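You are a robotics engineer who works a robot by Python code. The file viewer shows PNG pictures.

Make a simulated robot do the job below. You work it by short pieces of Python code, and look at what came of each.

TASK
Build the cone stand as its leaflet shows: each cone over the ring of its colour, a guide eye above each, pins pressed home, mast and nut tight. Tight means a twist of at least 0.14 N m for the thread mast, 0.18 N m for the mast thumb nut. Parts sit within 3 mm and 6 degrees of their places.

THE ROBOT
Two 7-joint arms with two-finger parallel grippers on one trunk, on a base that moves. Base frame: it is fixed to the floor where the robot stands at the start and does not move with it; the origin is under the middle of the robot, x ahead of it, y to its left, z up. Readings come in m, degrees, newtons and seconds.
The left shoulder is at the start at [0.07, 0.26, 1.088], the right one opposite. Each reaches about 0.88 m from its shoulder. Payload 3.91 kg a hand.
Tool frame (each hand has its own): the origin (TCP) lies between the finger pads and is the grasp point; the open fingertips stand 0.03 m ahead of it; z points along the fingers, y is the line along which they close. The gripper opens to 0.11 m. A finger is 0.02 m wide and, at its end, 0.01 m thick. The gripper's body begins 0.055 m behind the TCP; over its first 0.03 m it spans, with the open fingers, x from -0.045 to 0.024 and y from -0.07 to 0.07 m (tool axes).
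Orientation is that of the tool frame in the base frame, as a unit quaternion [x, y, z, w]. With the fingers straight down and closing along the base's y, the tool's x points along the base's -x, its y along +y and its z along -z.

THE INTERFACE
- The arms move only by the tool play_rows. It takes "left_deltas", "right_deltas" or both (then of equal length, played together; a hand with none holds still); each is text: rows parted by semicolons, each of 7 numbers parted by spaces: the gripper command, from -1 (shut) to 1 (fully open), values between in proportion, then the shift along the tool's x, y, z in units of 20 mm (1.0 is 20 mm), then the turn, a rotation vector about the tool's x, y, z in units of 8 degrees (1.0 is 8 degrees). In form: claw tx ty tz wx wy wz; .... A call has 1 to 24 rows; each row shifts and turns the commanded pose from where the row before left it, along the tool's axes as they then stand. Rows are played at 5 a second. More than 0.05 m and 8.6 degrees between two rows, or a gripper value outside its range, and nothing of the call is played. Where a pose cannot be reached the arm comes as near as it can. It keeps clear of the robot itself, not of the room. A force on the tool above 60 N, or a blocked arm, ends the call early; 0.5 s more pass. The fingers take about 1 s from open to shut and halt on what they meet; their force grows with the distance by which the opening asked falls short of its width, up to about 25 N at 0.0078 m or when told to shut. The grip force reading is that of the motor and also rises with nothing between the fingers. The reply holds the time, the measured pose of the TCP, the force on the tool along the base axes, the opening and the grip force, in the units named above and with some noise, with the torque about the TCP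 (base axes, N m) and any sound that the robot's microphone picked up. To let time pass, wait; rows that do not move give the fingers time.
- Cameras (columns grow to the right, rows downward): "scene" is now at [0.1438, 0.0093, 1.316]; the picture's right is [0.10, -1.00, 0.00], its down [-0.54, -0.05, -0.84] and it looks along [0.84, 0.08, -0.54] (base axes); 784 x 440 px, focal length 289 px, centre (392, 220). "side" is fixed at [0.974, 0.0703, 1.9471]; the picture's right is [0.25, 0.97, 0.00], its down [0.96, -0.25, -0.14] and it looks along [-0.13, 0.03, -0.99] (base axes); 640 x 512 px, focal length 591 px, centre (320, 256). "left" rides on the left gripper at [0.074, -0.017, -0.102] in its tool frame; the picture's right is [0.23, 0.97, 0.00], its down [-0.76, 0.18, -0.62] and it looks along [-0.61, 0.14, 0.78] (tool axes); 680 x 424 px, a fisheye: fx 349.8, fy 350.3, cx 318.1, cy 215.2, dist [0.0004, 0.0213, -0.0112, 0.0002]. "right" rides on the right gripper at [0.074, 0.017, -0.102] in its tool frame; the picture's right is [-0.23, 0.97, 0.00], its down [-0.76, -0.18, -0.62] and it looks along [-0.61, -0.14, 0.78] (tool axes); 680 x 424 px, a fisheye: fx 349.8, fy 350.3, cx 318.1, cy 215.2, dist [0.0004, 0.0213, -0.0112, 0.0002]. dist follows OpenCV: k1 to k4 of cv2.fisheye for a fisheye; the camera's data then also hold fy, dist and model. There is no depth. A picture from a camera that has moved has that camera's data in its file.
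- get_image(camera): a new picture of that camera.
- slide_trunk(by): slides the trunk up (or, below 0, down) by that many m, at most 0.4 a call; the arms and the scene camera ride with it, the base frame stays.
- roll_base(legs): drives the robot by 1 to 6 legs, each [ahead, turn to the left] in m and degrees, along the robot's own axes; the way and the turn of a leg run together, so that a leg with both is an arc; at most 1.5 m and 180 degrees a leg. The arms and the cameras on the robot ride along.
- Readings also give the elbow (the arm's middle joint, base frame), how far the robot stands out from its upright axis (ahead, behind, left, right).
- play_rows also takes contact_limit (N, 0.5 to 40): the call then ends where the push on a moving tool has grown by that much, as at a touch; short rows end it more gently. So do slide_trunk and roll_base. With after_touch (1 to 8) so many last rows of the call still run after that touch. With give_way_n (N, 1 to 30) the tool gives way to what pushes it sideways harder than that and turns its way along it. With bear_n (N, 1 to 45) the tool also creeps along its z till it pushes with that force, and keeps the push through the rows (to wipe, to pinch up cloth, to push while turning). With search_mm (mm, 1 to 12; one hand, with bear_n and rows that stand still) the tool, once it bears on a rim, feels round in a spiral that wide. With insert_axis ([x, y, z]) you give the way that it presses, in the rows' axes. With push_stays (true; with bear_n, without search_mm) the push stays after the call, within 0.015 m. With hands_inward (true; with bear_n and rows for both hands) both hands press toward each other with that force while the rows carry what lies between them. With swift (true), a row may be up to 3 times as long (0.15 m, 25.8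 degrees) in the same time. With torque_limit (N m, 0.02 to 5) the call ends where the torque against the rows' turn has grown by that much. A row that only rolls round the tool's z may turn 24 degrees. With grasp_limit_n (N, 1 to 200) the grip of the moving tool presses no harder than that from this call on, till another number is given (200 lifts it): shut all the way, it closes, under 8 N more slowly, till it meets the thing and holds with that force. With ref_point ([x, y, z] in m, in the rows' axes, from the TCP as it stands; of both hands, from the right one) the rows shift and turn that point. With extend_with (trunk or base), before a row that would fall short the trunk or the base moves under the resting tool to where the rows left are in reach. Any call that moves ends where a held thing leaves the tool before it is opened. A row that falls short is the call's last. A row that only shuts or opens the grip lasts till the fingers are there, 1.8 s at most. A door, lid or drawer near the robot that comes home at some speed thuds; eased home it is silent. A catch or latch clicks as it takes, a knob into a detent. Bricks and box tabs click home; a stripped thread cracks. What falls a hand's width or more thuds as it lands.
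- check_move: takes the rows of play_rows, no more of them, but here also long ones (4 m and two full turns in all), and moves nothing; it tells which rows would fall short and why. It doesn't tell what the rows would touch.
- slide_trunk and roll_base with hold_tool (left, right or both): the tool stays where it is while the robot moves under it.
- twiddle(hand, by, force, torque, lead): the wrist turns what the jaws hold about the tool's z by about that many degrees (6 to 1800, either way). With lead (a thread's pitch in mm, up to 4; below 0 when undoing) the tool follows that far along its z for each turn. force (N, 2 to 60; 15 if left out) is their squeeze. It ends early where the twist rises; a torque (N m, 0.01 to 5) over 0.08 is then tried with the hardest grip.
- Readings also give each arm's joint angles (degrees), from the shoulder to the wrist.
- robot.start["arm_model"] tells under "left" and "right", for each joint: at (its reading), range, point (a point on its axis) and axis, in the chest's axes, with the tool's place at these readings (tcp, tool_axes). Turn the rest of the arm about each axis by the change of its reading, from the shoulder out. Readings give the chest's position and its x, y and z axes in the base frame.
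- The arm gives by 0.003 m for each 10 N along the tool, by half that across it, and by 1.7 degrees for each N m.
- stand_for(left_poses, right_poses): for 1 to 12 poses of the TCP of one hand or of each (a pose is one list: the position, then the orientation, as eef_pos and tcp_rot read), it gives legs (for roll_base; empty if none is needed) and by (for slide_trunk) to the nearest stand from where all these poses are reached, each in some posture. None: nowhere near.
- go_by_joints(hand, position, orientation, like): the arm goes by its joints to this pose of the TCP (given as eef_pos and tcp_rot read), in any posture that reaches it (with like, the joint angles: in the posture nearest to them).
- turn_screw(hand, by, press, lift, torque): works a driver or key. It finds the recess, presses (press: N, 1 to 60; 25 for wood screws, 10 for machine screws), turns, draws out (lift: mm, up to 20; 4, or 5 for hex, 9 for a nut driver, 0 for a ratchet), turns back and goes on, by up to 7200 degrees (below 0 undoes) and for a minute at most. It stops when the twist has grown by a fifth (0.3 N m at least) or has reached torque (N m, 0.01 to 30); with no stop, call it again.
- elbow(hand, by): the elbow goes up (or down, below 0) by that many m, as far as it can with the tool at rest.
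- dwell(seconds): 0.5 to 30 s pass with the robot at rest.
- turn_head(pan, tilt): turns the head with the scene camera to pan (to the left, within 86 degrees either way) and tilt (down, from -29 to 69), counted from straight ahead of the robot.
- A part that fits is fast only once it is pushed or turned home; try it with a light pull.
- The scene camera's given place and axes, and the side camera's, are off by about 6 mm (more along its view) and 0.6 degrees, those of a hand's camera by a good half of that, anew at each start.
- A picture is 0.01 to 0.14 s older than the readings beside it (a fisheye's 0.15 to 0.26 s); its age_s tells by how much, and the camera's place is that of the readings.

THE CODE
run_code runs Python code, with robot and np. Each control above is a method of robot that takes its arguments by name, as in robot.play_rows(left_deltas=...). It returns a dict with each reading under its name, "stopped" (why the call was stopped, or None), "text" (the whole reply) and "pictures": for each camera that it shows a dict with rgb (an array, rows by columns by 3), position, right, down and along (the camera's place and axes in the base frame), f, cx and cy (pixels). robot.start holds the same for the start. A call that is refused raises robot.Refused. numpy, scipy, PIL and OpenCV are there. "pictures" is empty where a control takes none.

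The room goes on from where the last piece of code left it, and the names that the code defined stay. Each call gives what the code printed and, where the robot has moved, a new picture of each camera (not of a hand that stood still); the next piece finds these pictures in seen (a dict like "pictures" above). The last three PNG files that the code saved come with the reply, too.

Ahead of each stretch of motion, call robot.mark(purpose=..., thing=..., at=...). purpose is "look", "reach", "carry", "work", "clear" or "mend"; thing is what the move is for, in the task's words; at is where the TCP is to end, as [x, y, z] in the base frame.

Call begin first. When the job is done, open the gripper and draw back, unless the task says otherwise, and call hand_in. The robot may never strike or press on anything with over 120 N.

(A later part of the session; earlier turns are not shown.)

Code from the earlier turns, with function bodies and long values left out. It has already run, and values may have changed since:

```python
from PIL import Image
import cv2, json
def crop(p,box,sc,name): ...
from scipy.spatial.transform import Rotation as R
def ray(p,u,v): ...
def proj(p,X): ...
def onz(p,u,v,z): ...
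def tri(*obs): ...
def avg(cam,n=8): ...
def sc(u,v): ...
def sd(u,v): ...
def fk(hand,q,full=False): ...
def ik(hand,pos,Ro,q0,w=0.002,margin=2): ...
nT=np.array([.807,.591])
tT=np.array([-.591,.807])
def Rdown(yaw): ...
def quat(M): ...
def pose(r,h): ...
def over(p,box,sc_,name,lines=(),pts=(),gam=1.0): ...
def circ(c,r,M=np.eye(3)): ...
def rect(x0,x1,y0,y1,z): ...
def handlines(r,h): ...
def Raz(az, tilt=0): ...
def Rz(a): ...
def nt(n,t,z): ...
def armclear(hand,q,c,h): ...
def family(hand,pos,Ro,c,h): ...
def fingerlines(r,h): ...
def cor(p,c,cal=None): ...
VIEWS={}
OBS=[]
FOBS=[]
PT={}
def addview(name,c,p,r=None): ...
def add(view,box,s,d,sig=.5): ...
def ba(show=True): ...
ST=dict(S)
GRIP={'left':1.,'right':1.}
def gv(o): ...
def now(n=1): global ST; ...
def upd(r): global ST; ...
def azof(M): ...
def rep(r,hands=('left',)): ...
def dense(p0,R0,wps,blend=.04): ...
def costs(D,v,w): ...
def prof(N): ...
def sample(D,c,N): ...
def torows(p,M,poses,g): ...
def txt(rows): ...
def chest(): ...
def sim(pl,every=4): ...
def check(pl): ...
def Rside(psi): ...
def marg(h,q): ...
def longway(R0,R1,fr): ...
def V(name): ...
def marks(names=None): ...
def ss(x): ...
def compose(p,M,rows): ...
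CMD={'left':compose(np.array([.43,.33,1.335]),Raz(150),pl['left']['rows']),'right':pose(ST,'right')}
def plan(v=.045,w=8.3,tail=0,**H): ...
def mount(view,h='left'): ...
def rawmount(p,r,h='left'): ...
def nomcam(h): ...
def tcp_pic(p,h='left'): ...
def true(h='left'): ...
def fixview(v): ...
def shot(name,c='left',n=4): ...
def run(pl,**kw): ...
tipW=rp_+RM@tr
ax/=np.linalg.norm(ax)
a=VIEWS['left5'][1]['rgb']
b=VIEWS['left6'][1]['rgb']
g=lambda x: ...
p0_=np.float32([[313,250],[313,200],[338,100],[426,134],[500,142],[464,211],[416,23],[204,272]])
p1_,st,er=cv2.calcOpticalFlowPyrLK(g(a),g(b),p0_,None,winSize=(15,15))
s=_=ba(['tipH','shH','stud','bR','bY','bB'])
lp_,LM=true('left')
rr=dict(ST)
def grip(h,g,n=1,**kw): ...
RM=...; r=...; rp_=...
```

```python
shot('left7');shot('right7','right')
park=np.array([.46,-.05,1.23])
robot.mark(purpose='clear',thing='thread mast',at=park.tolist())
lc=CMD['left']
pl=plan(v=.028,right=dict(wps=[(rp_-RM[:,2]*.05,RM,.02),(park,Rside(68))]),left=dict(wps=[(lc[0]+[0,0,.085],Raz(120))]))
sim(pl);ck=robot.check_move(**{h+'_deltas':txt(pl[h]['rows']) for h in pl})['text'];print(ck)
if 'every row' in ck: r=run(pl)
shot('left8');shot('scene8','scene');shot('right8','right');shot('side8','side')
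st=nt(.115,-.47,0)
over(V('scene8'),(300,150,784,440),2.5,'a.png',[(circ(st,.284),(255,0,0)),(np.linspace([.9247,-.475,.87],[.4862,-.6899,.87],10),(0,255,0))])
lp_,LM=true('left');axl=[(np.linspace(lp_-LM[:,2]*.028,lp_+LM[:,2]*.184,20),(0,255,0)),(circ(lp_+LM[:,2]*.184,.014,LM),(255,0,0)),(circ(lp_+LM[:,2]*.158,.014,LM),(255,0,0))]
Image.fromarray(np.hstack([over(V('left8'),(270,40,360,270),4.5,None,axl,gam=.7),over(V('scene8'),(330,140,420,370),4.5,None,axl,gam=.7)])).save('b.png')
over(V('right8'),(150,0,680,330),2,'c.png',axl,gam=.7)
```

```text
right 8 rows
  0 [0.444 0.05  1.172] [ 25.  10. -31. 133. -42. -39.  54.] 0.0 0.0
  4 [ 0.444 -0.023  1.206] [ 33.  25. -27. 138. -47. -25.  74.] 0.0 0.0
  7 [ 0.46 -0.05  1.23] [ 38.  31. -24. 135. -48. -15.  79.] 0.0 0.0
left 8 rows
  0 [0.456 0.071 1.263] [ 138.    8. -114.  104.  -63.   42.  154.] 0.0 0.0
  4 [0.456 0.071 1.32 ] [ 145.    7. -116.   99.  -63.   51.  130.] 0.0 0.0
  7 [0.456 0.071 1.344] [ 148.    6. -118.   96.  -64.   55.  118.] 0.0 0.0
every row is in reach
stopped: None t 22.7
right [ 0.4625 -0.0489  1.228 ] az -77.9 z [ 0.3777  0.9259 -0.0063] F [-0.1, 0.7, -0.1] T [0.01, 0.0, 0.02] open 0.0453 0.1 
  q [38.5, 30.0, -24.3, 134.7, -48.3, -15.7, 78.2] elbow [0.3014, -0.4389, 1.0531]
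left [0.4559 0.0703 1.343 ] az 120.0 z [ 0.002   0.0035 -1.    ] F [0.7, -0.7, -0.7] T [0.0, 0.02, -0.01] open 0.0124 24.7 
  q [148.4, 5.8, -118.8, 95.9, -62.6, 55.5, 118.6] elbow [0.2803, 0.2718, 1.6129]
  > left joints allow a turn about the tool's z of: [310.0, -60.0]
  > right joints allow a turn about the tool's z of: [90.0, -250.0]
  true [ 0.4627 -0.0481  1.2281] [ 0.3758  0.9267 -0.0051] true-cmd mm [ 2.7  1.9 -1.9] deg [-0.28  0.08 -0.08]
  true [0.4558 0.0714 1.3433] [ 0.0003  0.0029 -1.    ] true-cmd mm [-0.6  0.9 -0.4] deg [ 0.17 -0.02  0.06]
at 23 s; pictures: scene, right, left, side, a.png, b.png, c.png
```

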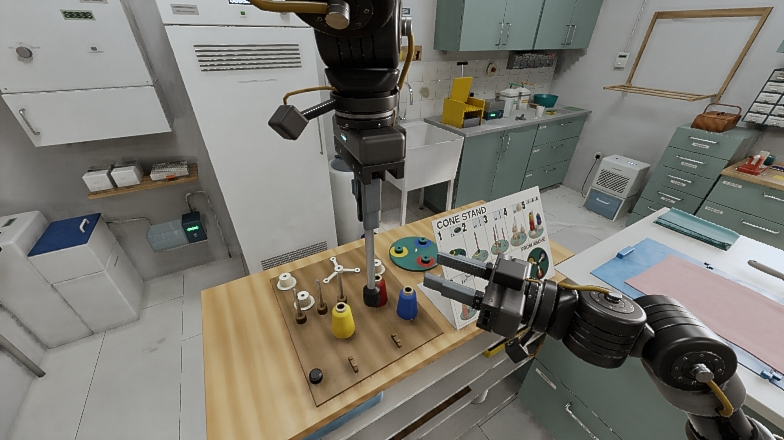

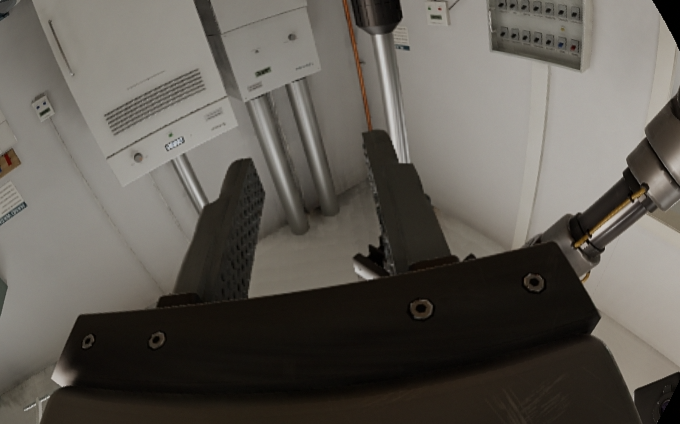

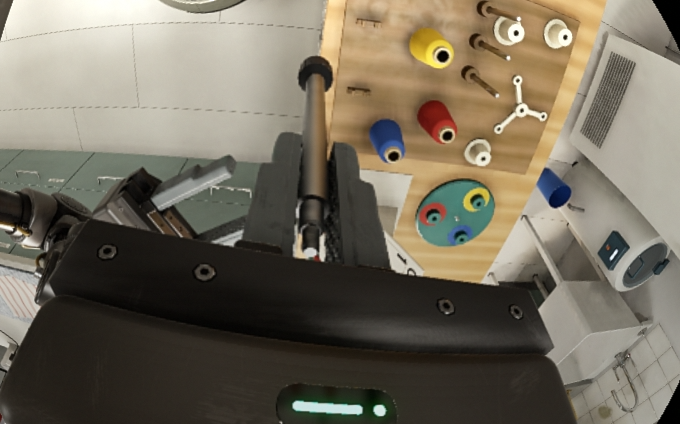

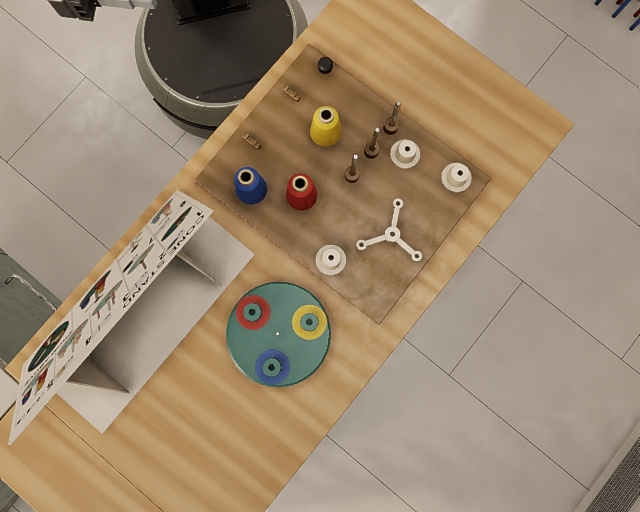

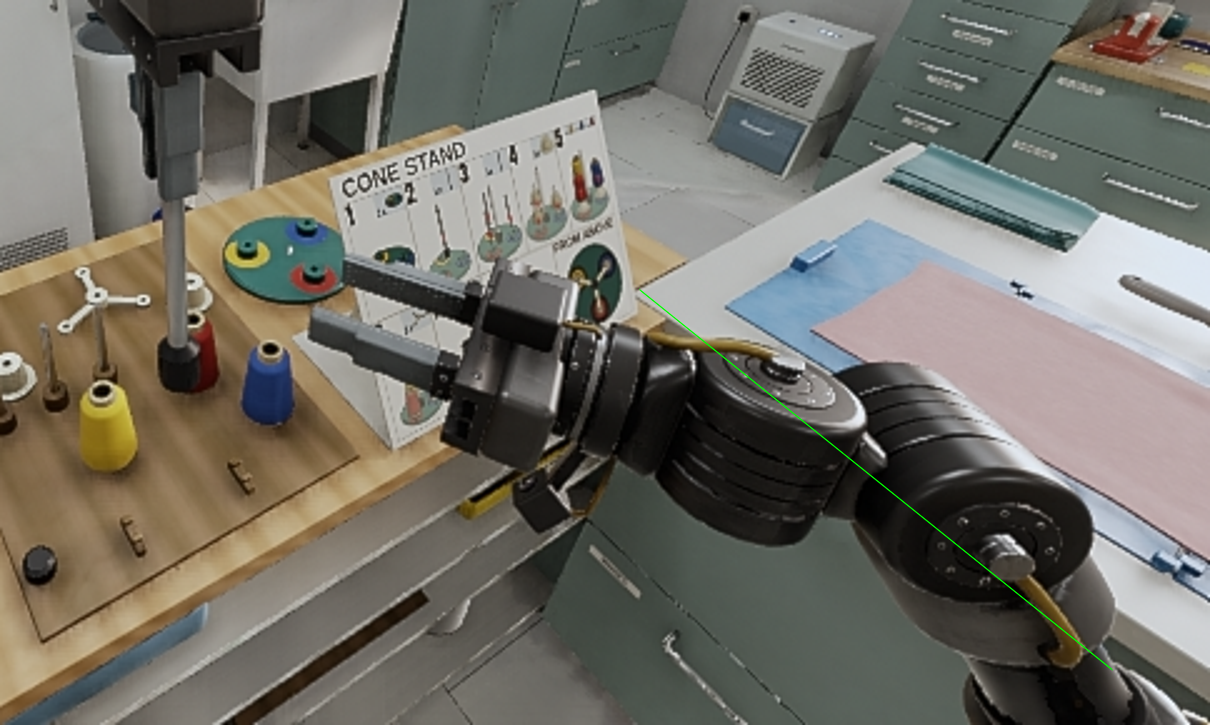

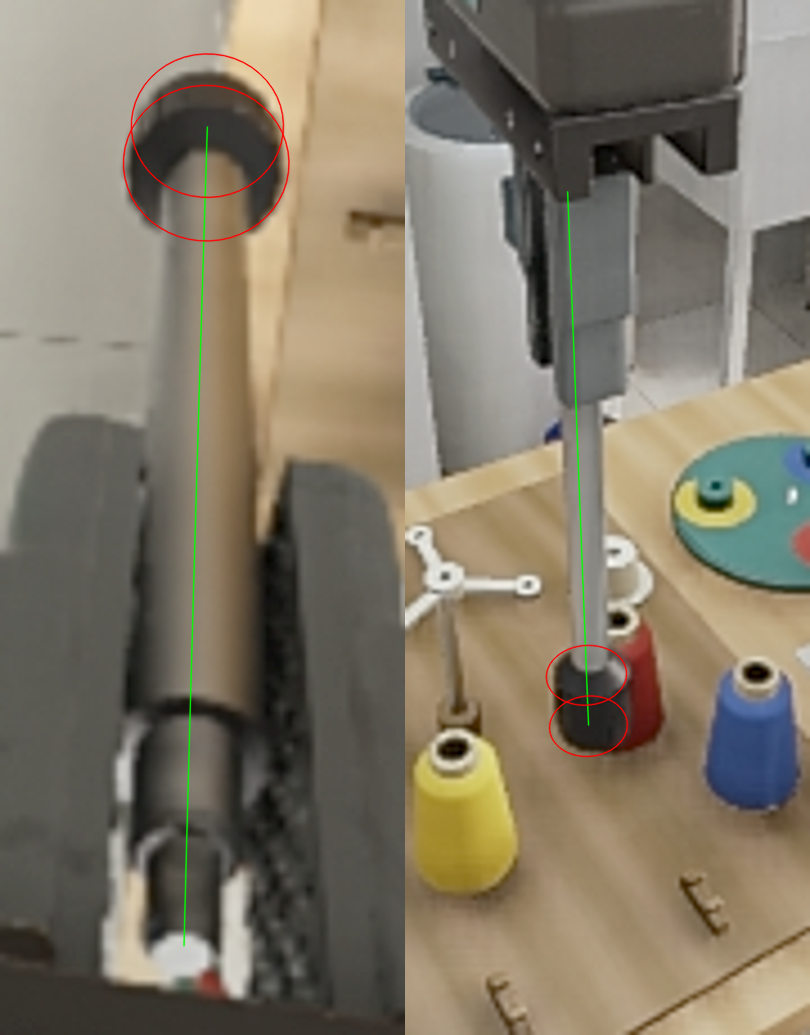

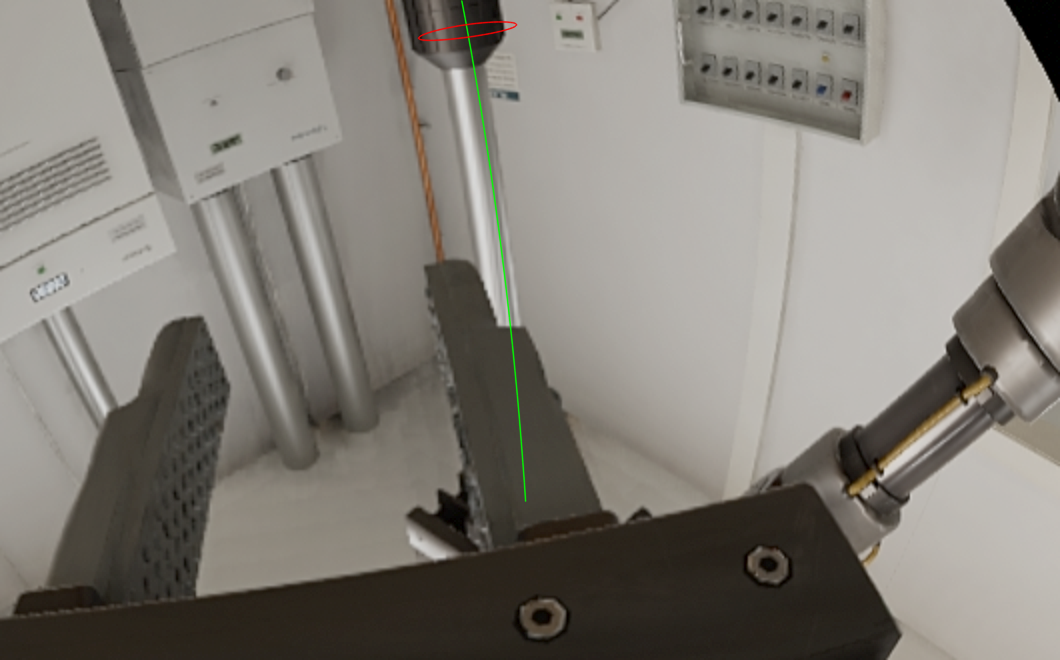

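```python
c0,C0=chest();before=true('left')
robot.mark(purpose='carry',thing='thread mast',at=[.95,-.001,1.06])
r=robot.roll_base(legs=[[.03,-45],[.394,0],[.06,45]]);rep(r,('left','right'));print(ST['robot x, y, heading'],ST['chest position'],ST['chest axes'])
for h in ('left','right'): CMD[h]=true(h)
print(CMD['left'])
shot('left9');shot('scene9','scene');shot('side9','side')
over(V('left9'),(0,0,680,424),1.8,'a.png',[],marks([n for n in PT if n not in('tipH','shH')]))
over(V('scene9'),(0,100,784,440),1.8,'b.png',[],marks([n for n in PT if n not in('tipH','shH')]))
```

```text
stopped: None t 29.4
left [ 0.8129 -0.2379  1.3446] az 119.9 z [-0.0003 -0.0045 -1.    ] F [0.3, 0.0, -0.3] T [0.03, 0.0, -0.03] open 0.0124 25.2 
  q [148.9, 5.8, -119.7, 96.2, -60.8, 55.8, 119.5] elbow [0.6357, -0.0374, 1.6141]
right [ 0.8178 -0.3555  1.2287] az -22.2 z [ 0.3719  0.9283 -0.    ] F [-0.4, -0.6, -0.3] T [0.0, 0.01, 0.01] open 0.0453 0.0 
  q [38.4, 30.2, -24.2, 134.4, -48.2, -14.8, 77.8] elbow [0.6547, -0.7454, 1.0556]
[0.3539, -0.3078, -0.2] [0.3562, -0.3067, 1.2971] [[1.0, -0.0024, 0.0002], [0.0024, 1.0, 0.0009], [-0.0002, -0.0009, 1.0]]
(array([ 0.811 , -0.2381,  1.3436]), array([[-0.4984,  0.867 , -0.0014],
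       [ 0.867 ,  0.4984, -0.0019],
       [-0.001 , -0.0022, -1.    ]]))
at 29 s; pictures: scene, right, left, side, a.png, b.png
```

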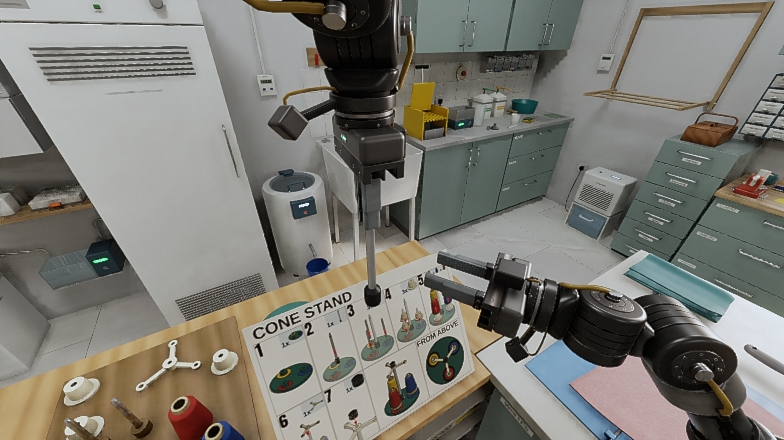

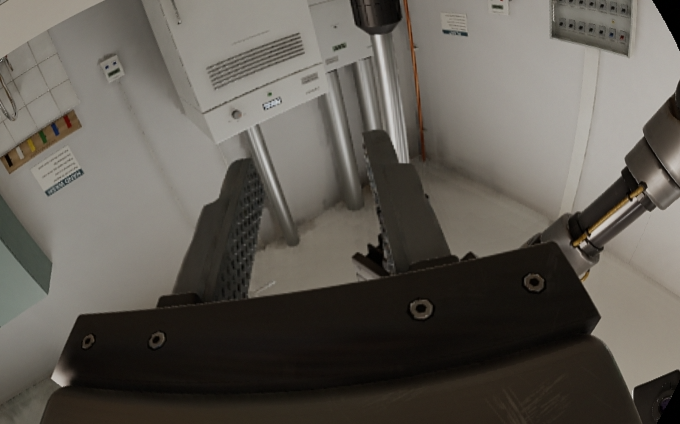

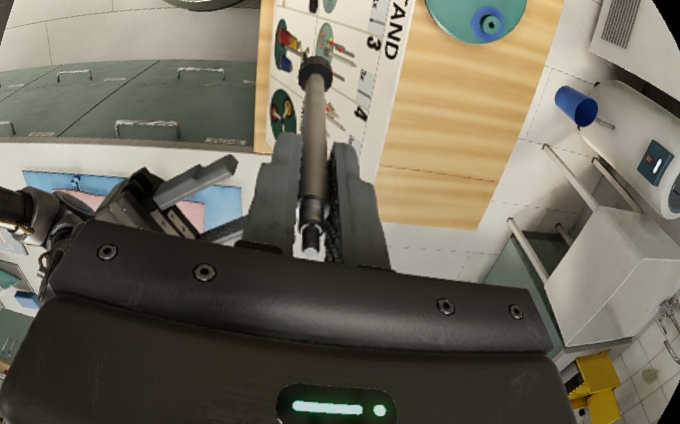

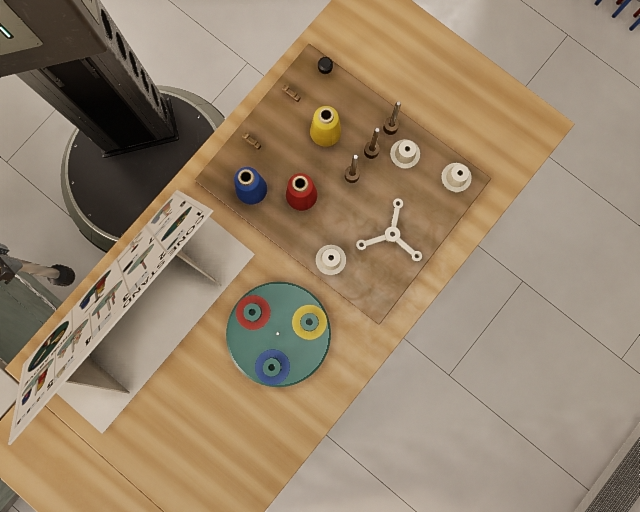

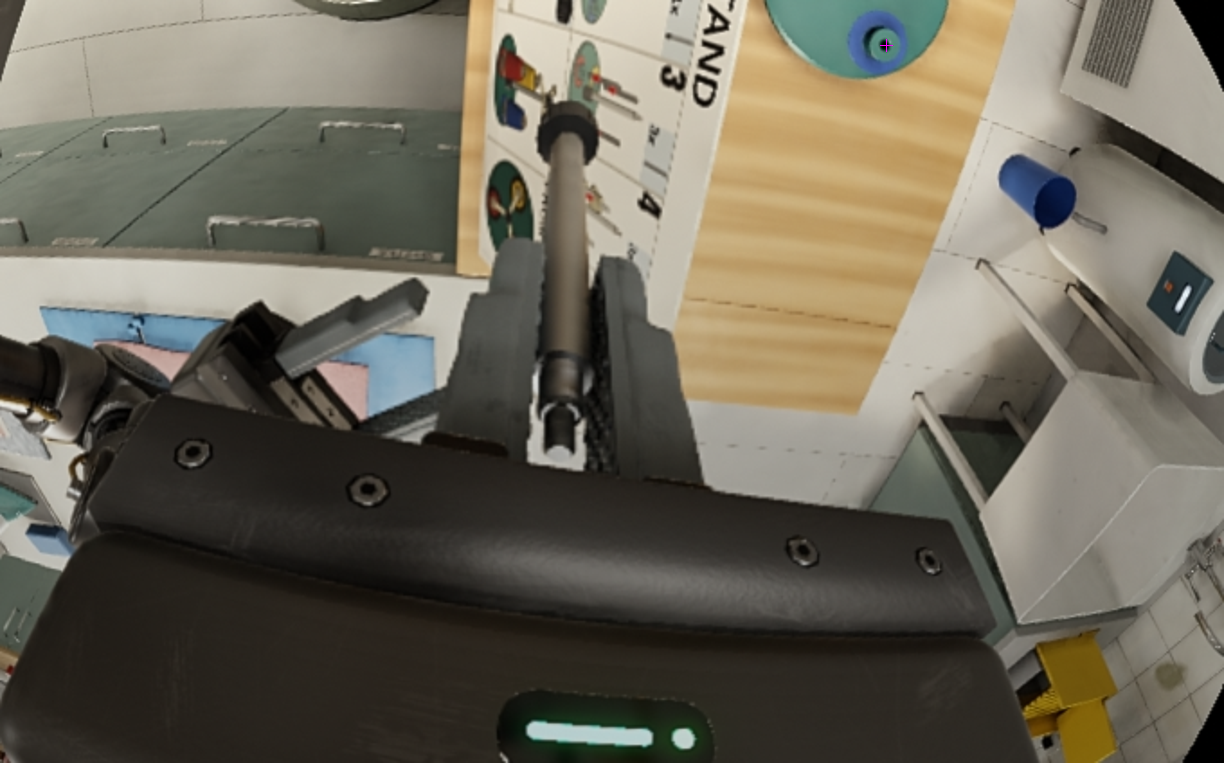

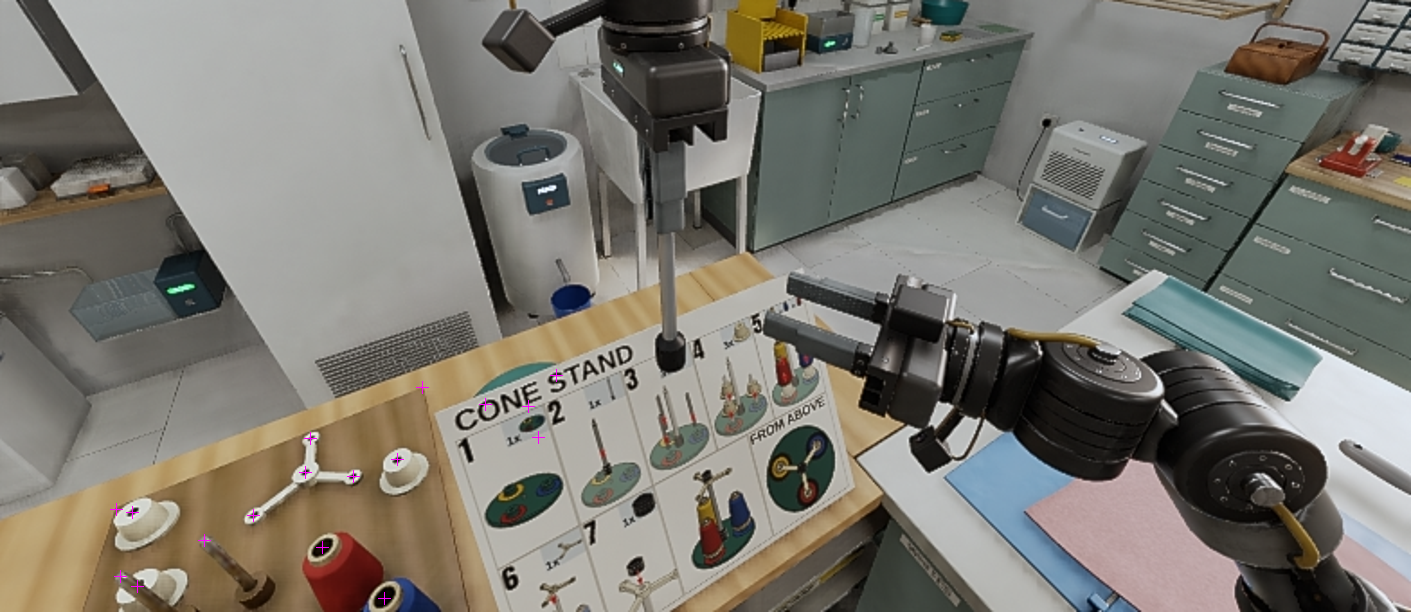

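```python
for n in ('tipH','shH'): PT.pop(n,None)
crop(VIEWS['scene9'][1],(235,245,485,440),5,'c.png')
M=Raz(70);kn=np.array([-.0025,0,.184]);G=PT['stud']+[0,0,.022]-M@kn
pl=plan(left=dict(wps=[([G[0],G[1],1.34],M,.11),(G,M)]));sim(pl)
def ok(pl):
    n=len(next(iter(pl.values()))['rows']);k=1 if n<=24 else 2
    a={}
    for h in pl:
        ps=pl[h]['poses'][::-1][::k][::-1];a[h+'_deltas']=txt(torows(*CMD[h],ps,[GRIP[h]]*len(ps)))
    t=robot.check_move(**a)['text']
    if 'every row' not in t: print(t)
    return 'every row' in t
if ok(pl): r=run(pl)
shot('left10')
over(V('left10'),(180,0,450,200),4.5,'a.png',[],marks(['bR','bB','bY','stud']),gam=.8)
```

```text
left 14 rows
  0 [ 0.818 -0.226  1.343] [ 149.    7. -122.   96.  -60.   56.  115.] 0.0 0.0
  4 [ 0.9   -0.086  1.341] [ 150.   10. -147.   86.  -55.   61.   63.] 0.0 0.0
  8 [0.951 0.    1.244] [ 136.   20. -145.   80.  -61.   48.   32.] 0.0 0.0
  12 [0.951 0.001 1.096] [ 122.   24. -144.   88.  -52.   30.   40.] 0.0 0.0
  13 [0.951 0.001 1.087] [ 121.   24. -144.   88.  -51.   29.   40.] 0.0 0.0
stopped: None t 32.6
left [0.9539 0.0031 1.0881] az 70.0 z [ 0.0028 -0.0005 -1.    ] F [-0.5, -0.7, 0.4] T [-0.03, 0.03, 0.02] open 0.0124 25.5 
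  q [114.6, 28.8, -128.5, 84.1, -66.0, 23.7, 33.2] elbow [0.7473, 0.1131, 1.4212]
  > left joints allow a turn about the tool's z of: [210.0, -140.0]
  true [0.954  0.0037 1.0895] [ 0.0047 -0.0014 -1.    ] true-cmd mm [3.2 3.  2. ] deg [-0.08 -0.27  0.06]
at 33 s; pictures: scene, right, left, side, c.png, a.png
```

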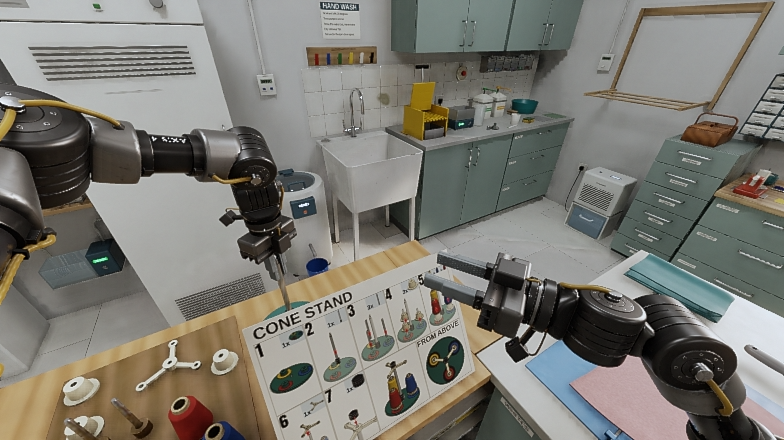

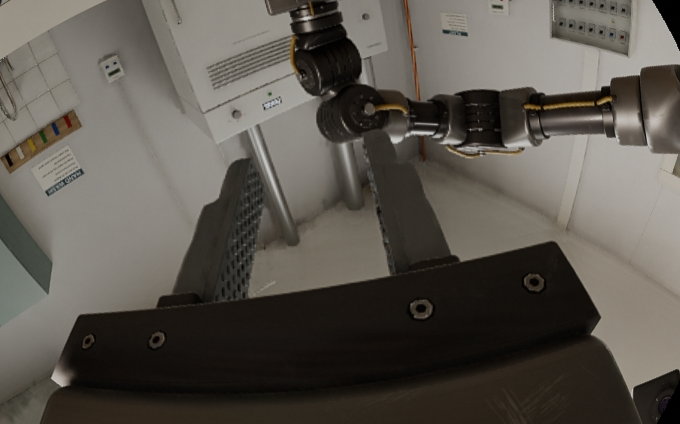

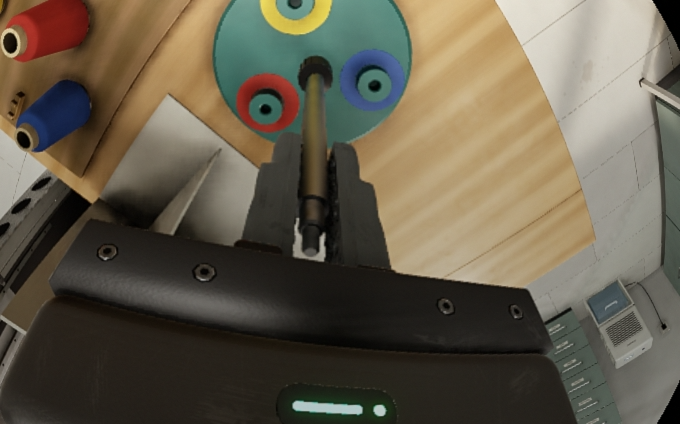

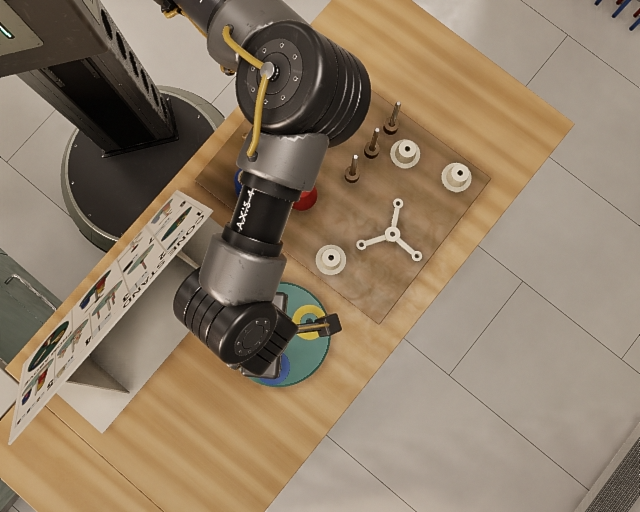

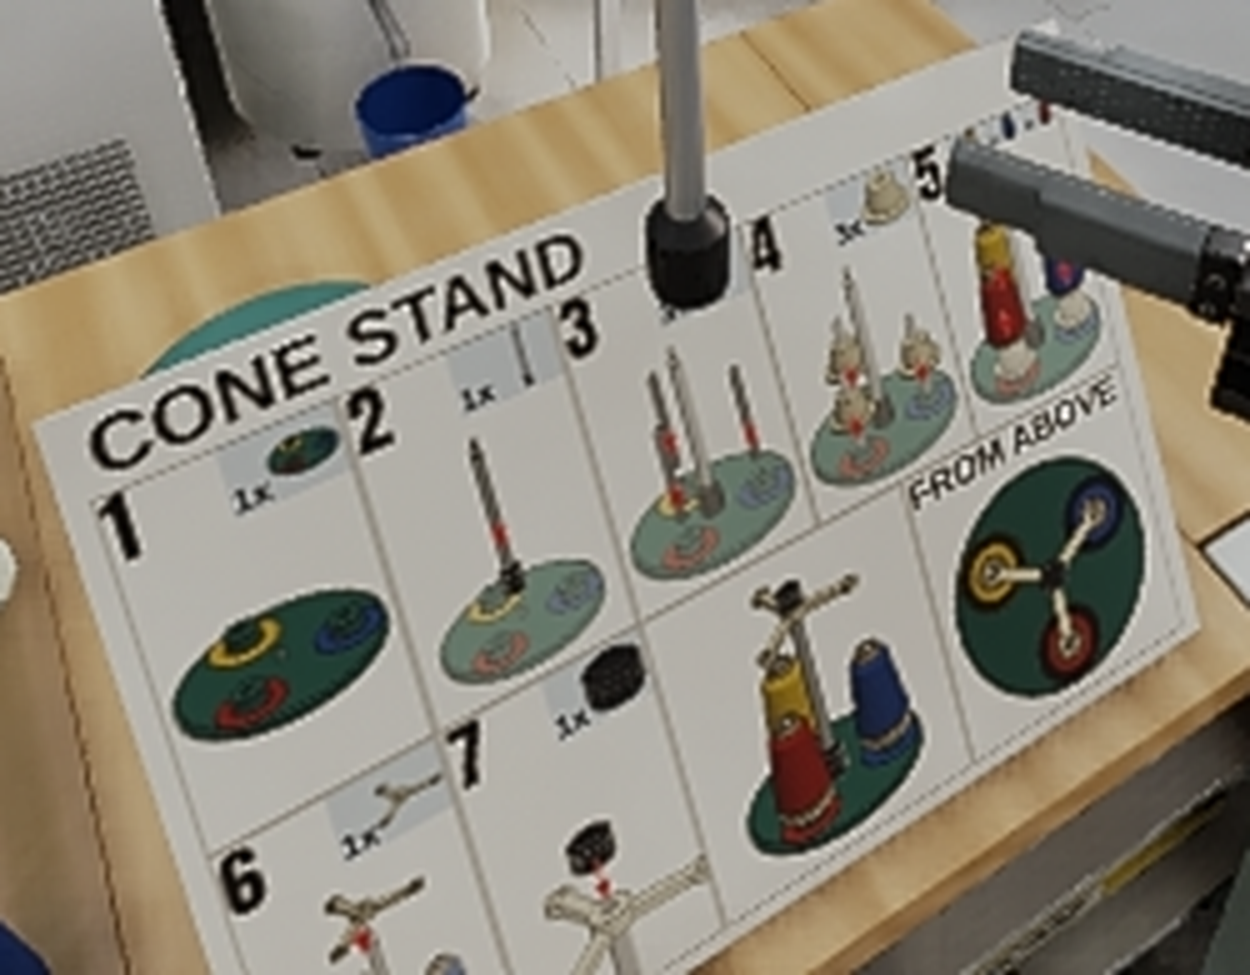

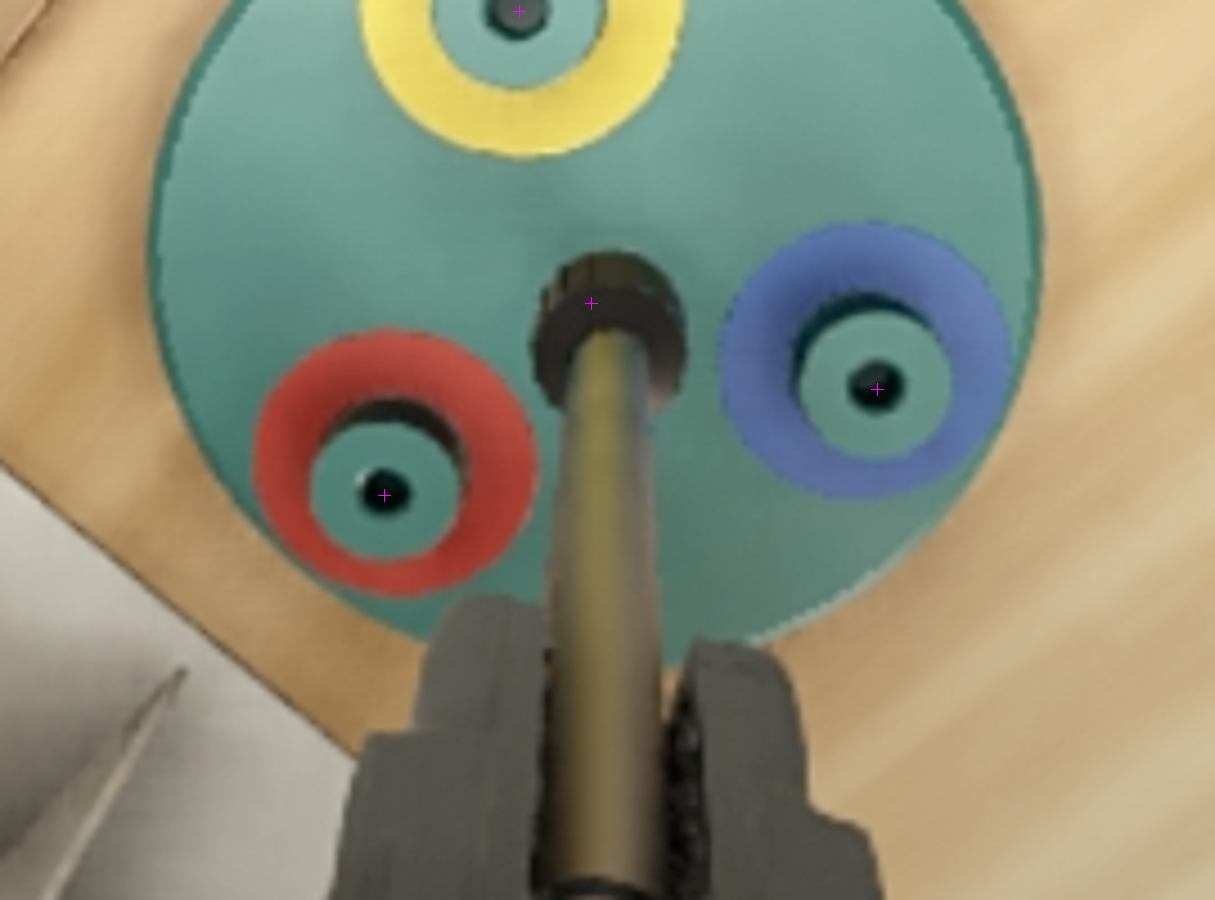

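```python
add('left10',(180,0),4.5,dict(bR=(385,492),bB=(877,385),bY=(518,11)),.3)
add('left9',(0,0),1.8,dict(bB=(885,45)))
_=ba(['bR','bB','bY','stud'])
q=V('left10');H={o[1]:onz(q,o[2],o[3],PT['bR'][2]) for o in OBS if o[0]=='left10'};cen=np.mean(list(H.values()),0)
print(cen,{k:(np.linalg.norm(v-cen).round(4),np.degrees(np.arctan2(*(v-cen)[1::-1])).round(1)) for k,v in H.items()})
t=mount('left10');px=lambda u,v:(180+u/4.5,v/4.5)
a,b=onz(t,*px(531,343),.158),onz(t,*px(688,347),.158);rk=np.linalg.norm(a-b)/2;print((a+b)/2,rk)
e=onz(t,*px(611,250),.184);d=t['position']-e;d[2]=0;d/=np.linalg.norm(d);kn=e-d*rk;print('knob',kn)
print('tip',onz(t,311,251.5,-.027))
lp_,LM=true();print('knob world',lp_+LM@kn)
over(q,(270,35,360,125),10,'a.png',[(circ(lp_+LM@kn,rk,LM),(255,0,0)),(circ(lp_+LM@(kn-[0,0,.026]),rk,LM),(255,0,0)),(circ(lp_+LM@(kn-[0,0,.034]),.006,LM),(255,255,0))],[(cen,(255,255,255))],gam=.6)
over(q,(180,0,450,200),4.5,'b.png',[(circ(v,.015),(255,0,255)) for v in H.values()]+[(circ(v-[0,0,.015],.03),(255,255,255)) for v in H.values()]+[(circ(cen-[0,0,.015],.093),(255,255,255))])
```

```text
{'scene': array([-0.19,  1.38, -4.38, -0.21,  0.28, -0.48]), 'side': array([ 2.58,  1.33, -2.16, -0.  , -0.08,  0.01]), 'left': array([ 2.64,  2.4 , -1.86, -0.03, -0.25,  0.17]), 'right': array([ 2.29, -2.22,  5.81, -0.19,  0.18,  0.45])} [-0.5417 -0.0236]
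big [('side0', 'mastj', array([-1.4,  1.1])), ('right0', 'fing', array([-0.3, -2. ])), ('right0', 'fing', array([-1.7,  0.1])), ('right0', 'fing', array([0.1, 2.5])), ('left1', 'h2', array([ 1.2, -0.4]))]
bB [ 1.0056 -0.0247  0.8838] [0.5 0.5 0.9]
bR [ 0.9019 -0.0356  0.8838] [0.5 0.5 0.9]
bY [0.9445 0.0592 0.8838] [0.4 0.4 0.9]
stud [ 0.9501 -0.0014  0.8811] [1.1 0.9 1.8]
[ 0.9507 -0.0002  0.8838] {'bR': (np.float64(0.0601), np.float64(-144.1)), 'bB': (np.float64(0.0601), np.float64(-23.8)), 'bY': (np.float64(0.0598), np.float64(96.0))}
[-0.0001 -0.0001  0.158 ] 0.013277499133605937
knob [-0.0024 -0.      0.184 ]
tip [-0.0015  0.0003 -0.027 ]
knob world [0.954  0.0011 0.9055]
at 33 s; pictures: a.png, b.png
```

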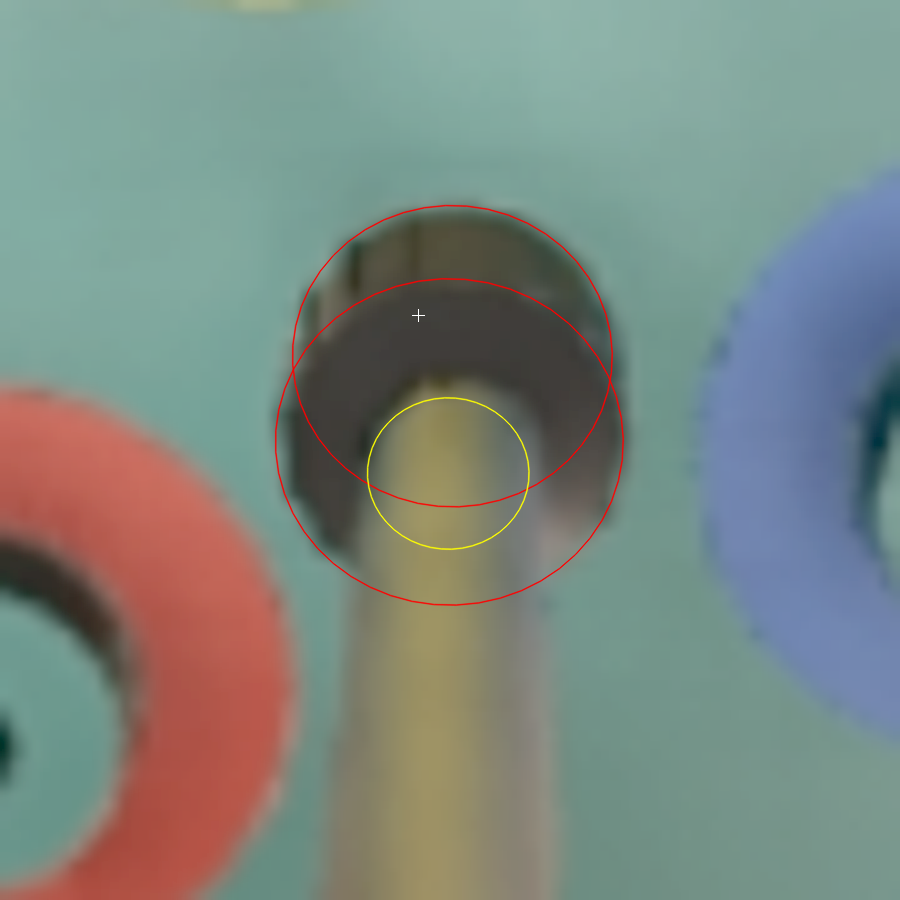

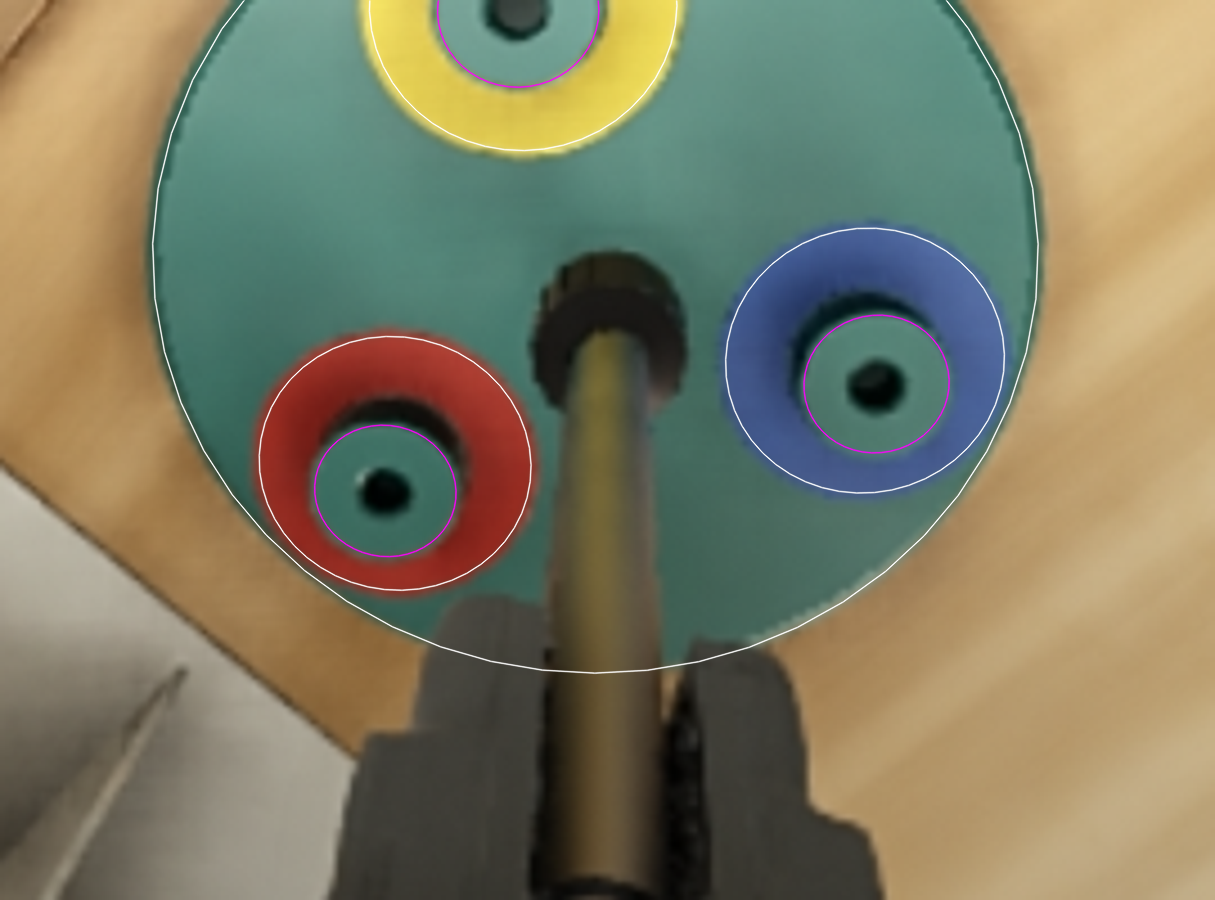

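```python
def tocmd(p,M,h='left'):
    tp,TM=true(h);cp,CM=CMD[h];return np.array(p)+(cp-tp),CM@TM.T@M
def upright(M,a):  # turn M so that its own direction a points straight down
    w=M@a/np.linalg.norm(a);rv=np.cross(w,[0,0,-1.]);return R.from_rotvec(rv/max(np.linalg.norm(rv),1e-12)*np.arcsin(np.linalg.norm(rv))).as_matrix()@M
def holes(view,z=.8838,guess=None,rad=.0155):
    # sub-pixel centres of the sockets from their dark holes
    q=V(view);im=q['rgb'].astype(float).sum(2);out={}
    for k in (guess or ['bR','bB','bY']):
        c_=PT[k].copy();c_[2]=z
        for it in range(4):
            g=np.mgrid[-.009:.0091:.0003,-.009:.0091:.0003].reshape(2,-1).T;g=g[np.hypot(*g.T)<.009];X=c_+np.c_[g,0*g[:,0]];uv=proj(q,X)-.5
            val=cv2.remap(im.astype(np.float32),uv[:,0].astype(np.float32)[None],uv[:,1].astype(np.float32)[None],cv2.INTER_LINEAR,borderMode=cv2.BORDER_REPLICATE)[0]
            bg=np.median(val[np.hypot(*g.T)>.0075]);w=np.clip((bg*.88-val)/(bg*.25),0,1);c_=(X*w[:,None]).sum(0)/w.sum()
        out[k]=c_
    return out
print(holes('left10'),H)
ma=kn-np.array([-.0015,0,-.027]);Mm=upright(Raz(70),ma)
G=np.r_[cen[:2],.887]-Mm@kn
r=run(plan(v=.008,left=dict(wps=[tocmd(G,Mm)])))
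shot('left11');H=holes('left11');cen1=np.mean(list(H.values()),0);lp_,LM=true();print(H,cen1,lp_+LM@kn)
```

```text
{'bR': array([ 0.902 , -0.0361,  0.8838]), 'bB': array([ 1.0056, -0.0251,  0.8838]), 'bY': array([0.9446, 0.0624, 0.8838])} {'bR': array([ 0.902 , -0.0354,  0.8838]), 'bB': array([ 1.0057, -0.0245,  0.8838]), 'bY': array([0.9445, 0.0593, 0.8838])}
stopped: None t 34.0
left [ 0.9496 -0.0014  1.0691] az 70.0 z [-0.0057  0.0082 -0.9999] F [-0.7, -0.7, -0.7] T [-0.02, 0.05, -0.02] open 0.0124 24.9 
  q [110.8, 29.4, -124.7, 83.8, -68.4, 20.5, 32.9] elbow [0.7538, 0.1155, 1.401]
  > left joints allow a turn about the tool's z of: [210.0, -140.0]
  true [0.9494 0.     1.0689] [-0.0068  0.0058 -1.    ] true-cmd mm [ 1.3  1.7 -0.1] deg [0.01 0.22 0.14]
{'bR': array([ 0.9005, -0.0357,  0.8838]), 'bB': array([ 1.0041, -0.0244,  0.8838]), 'bY': array([0.943 , 0.0631, 0.8838])} [0.9492 0.001  0.8838] [ 0.9473 -0.0012  0.8849]
at 34 s; pictures: scene, right, left, side
```

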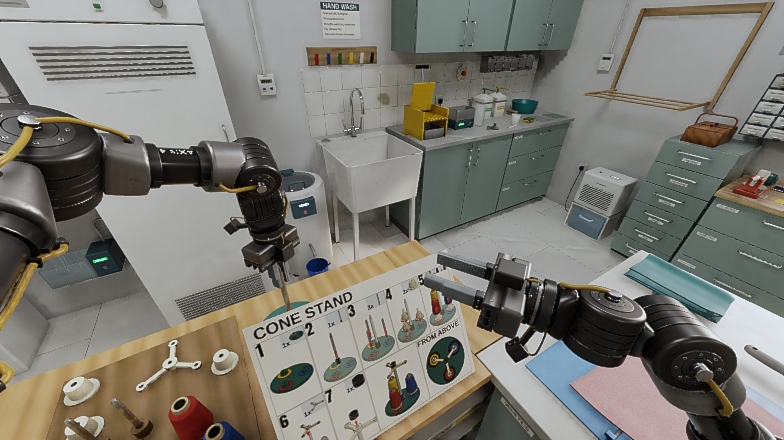

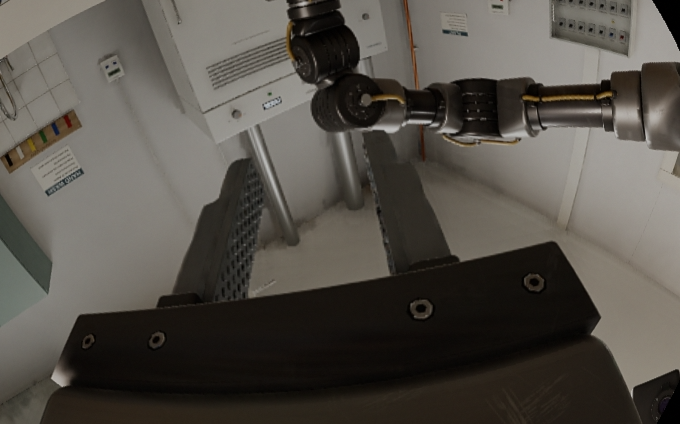

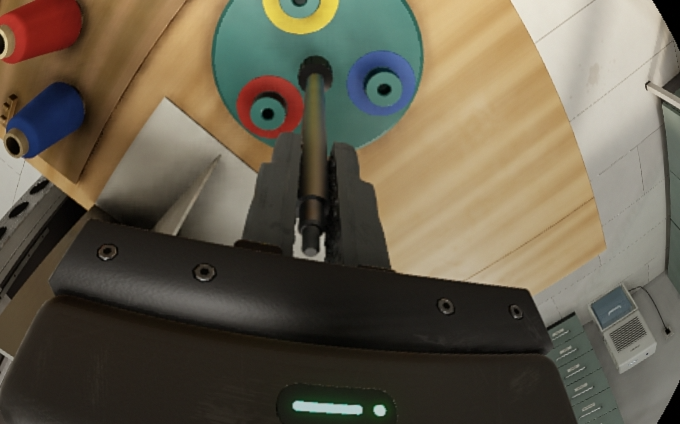

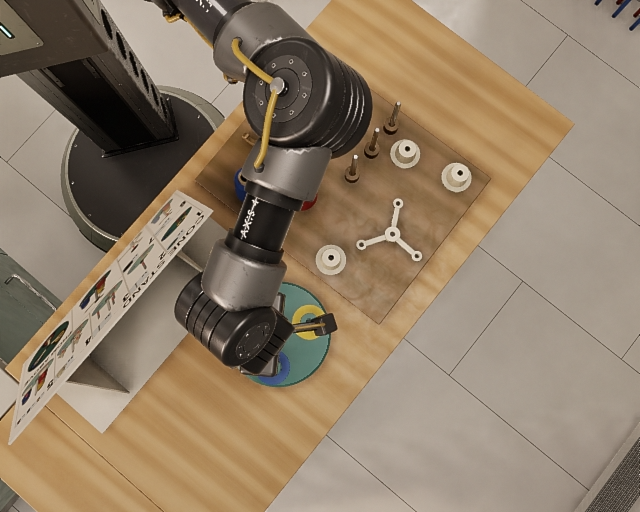

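```python
AZ={'bR':-144.0,'bB':-24.0,'bY':96.0}
def centre(H):
    ks=list(H);A=np.array([[np.cos(np.radians(AZ[k])),np.sin(np.radians(AZ[k]))] for k in ks])*.06;B=np.array([H[k][:2] for k in ks])
    a=A-A.mean(0);b=B-B.mean(0);th=np.arctan2((a[:,0]*b[:,1]-a[:,1]*b[:,0]).sum(),(a*b).sum())
    return B.mean(0)-Rz(np.degrees(th))[:2,:2]@A.mean(0),np.degrees(th),np.sqrt((b*b).sum()/(a*a).sum())
def nudge(steps,h='left',g=None,**kw):
    p,M=CMD[h];ps=[]
    for d in steps: p=p+np.array(d);ps.append((p,M))
    return run({h:dict(poses=ps,rows=torows(*CMD[h],ps,[GRIP[h] if g is None else g]*len(ps)))},**kw)
def mastoff(name):
    shot(name);c_,th,sc_=centre(holes(name,guess=['bR','bB']));c_=c_+[0,.0005];lp_,LM=true();k=lp_+LM@kn;print('centre',c_,round(th,2),round(sc_,4),'knob',k,'off mm',((c_-k[:2])*1000).round(1));return c_-k[:2]
d=mastoff('left11')
r=nudge([[d[0]*.6,d[1]*.6,-.0007],[d[0]*.4,d[1]*.4,-.0008]],contact_limit=4)
d=mastoff('left12')
```

```text
centre [0.9491 0.0003] 0.19 1.0022 knob [ 0.9473 -0.0012  0.8849] off mm [1.8 1.5]
stopped: None t 34.7
left [0.9523 0.0007 1.0678] az 70.0 z [-0.0057  0.0082 -0.9999] F [-0.5, -0.5, -0.3] T [0.02, 0.0, 0.02] open 0.0124 25.0 
  q [110.7, 29.3, -124.9, 83.3, -68.2, 20.6, 32.4] elbow [0.7539, 0.1157, 1.403]
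  > left joints allow a turn about the tool's z of: [210.0, -140.0]
  true [0.9518 0.0012 1.0688] [-0.0065  0.0071 -1.    ] true-cmd mm [1.9 1.4 1.3] deg [0.09 0.2  0.16]
centre [ 0.9497 -0.0004] 0.25 1.0085 knob [0.9497 0.0002 0.8848] off mm [ 0.  -0.6]
at 35 s; pictures: scene, right, side
```

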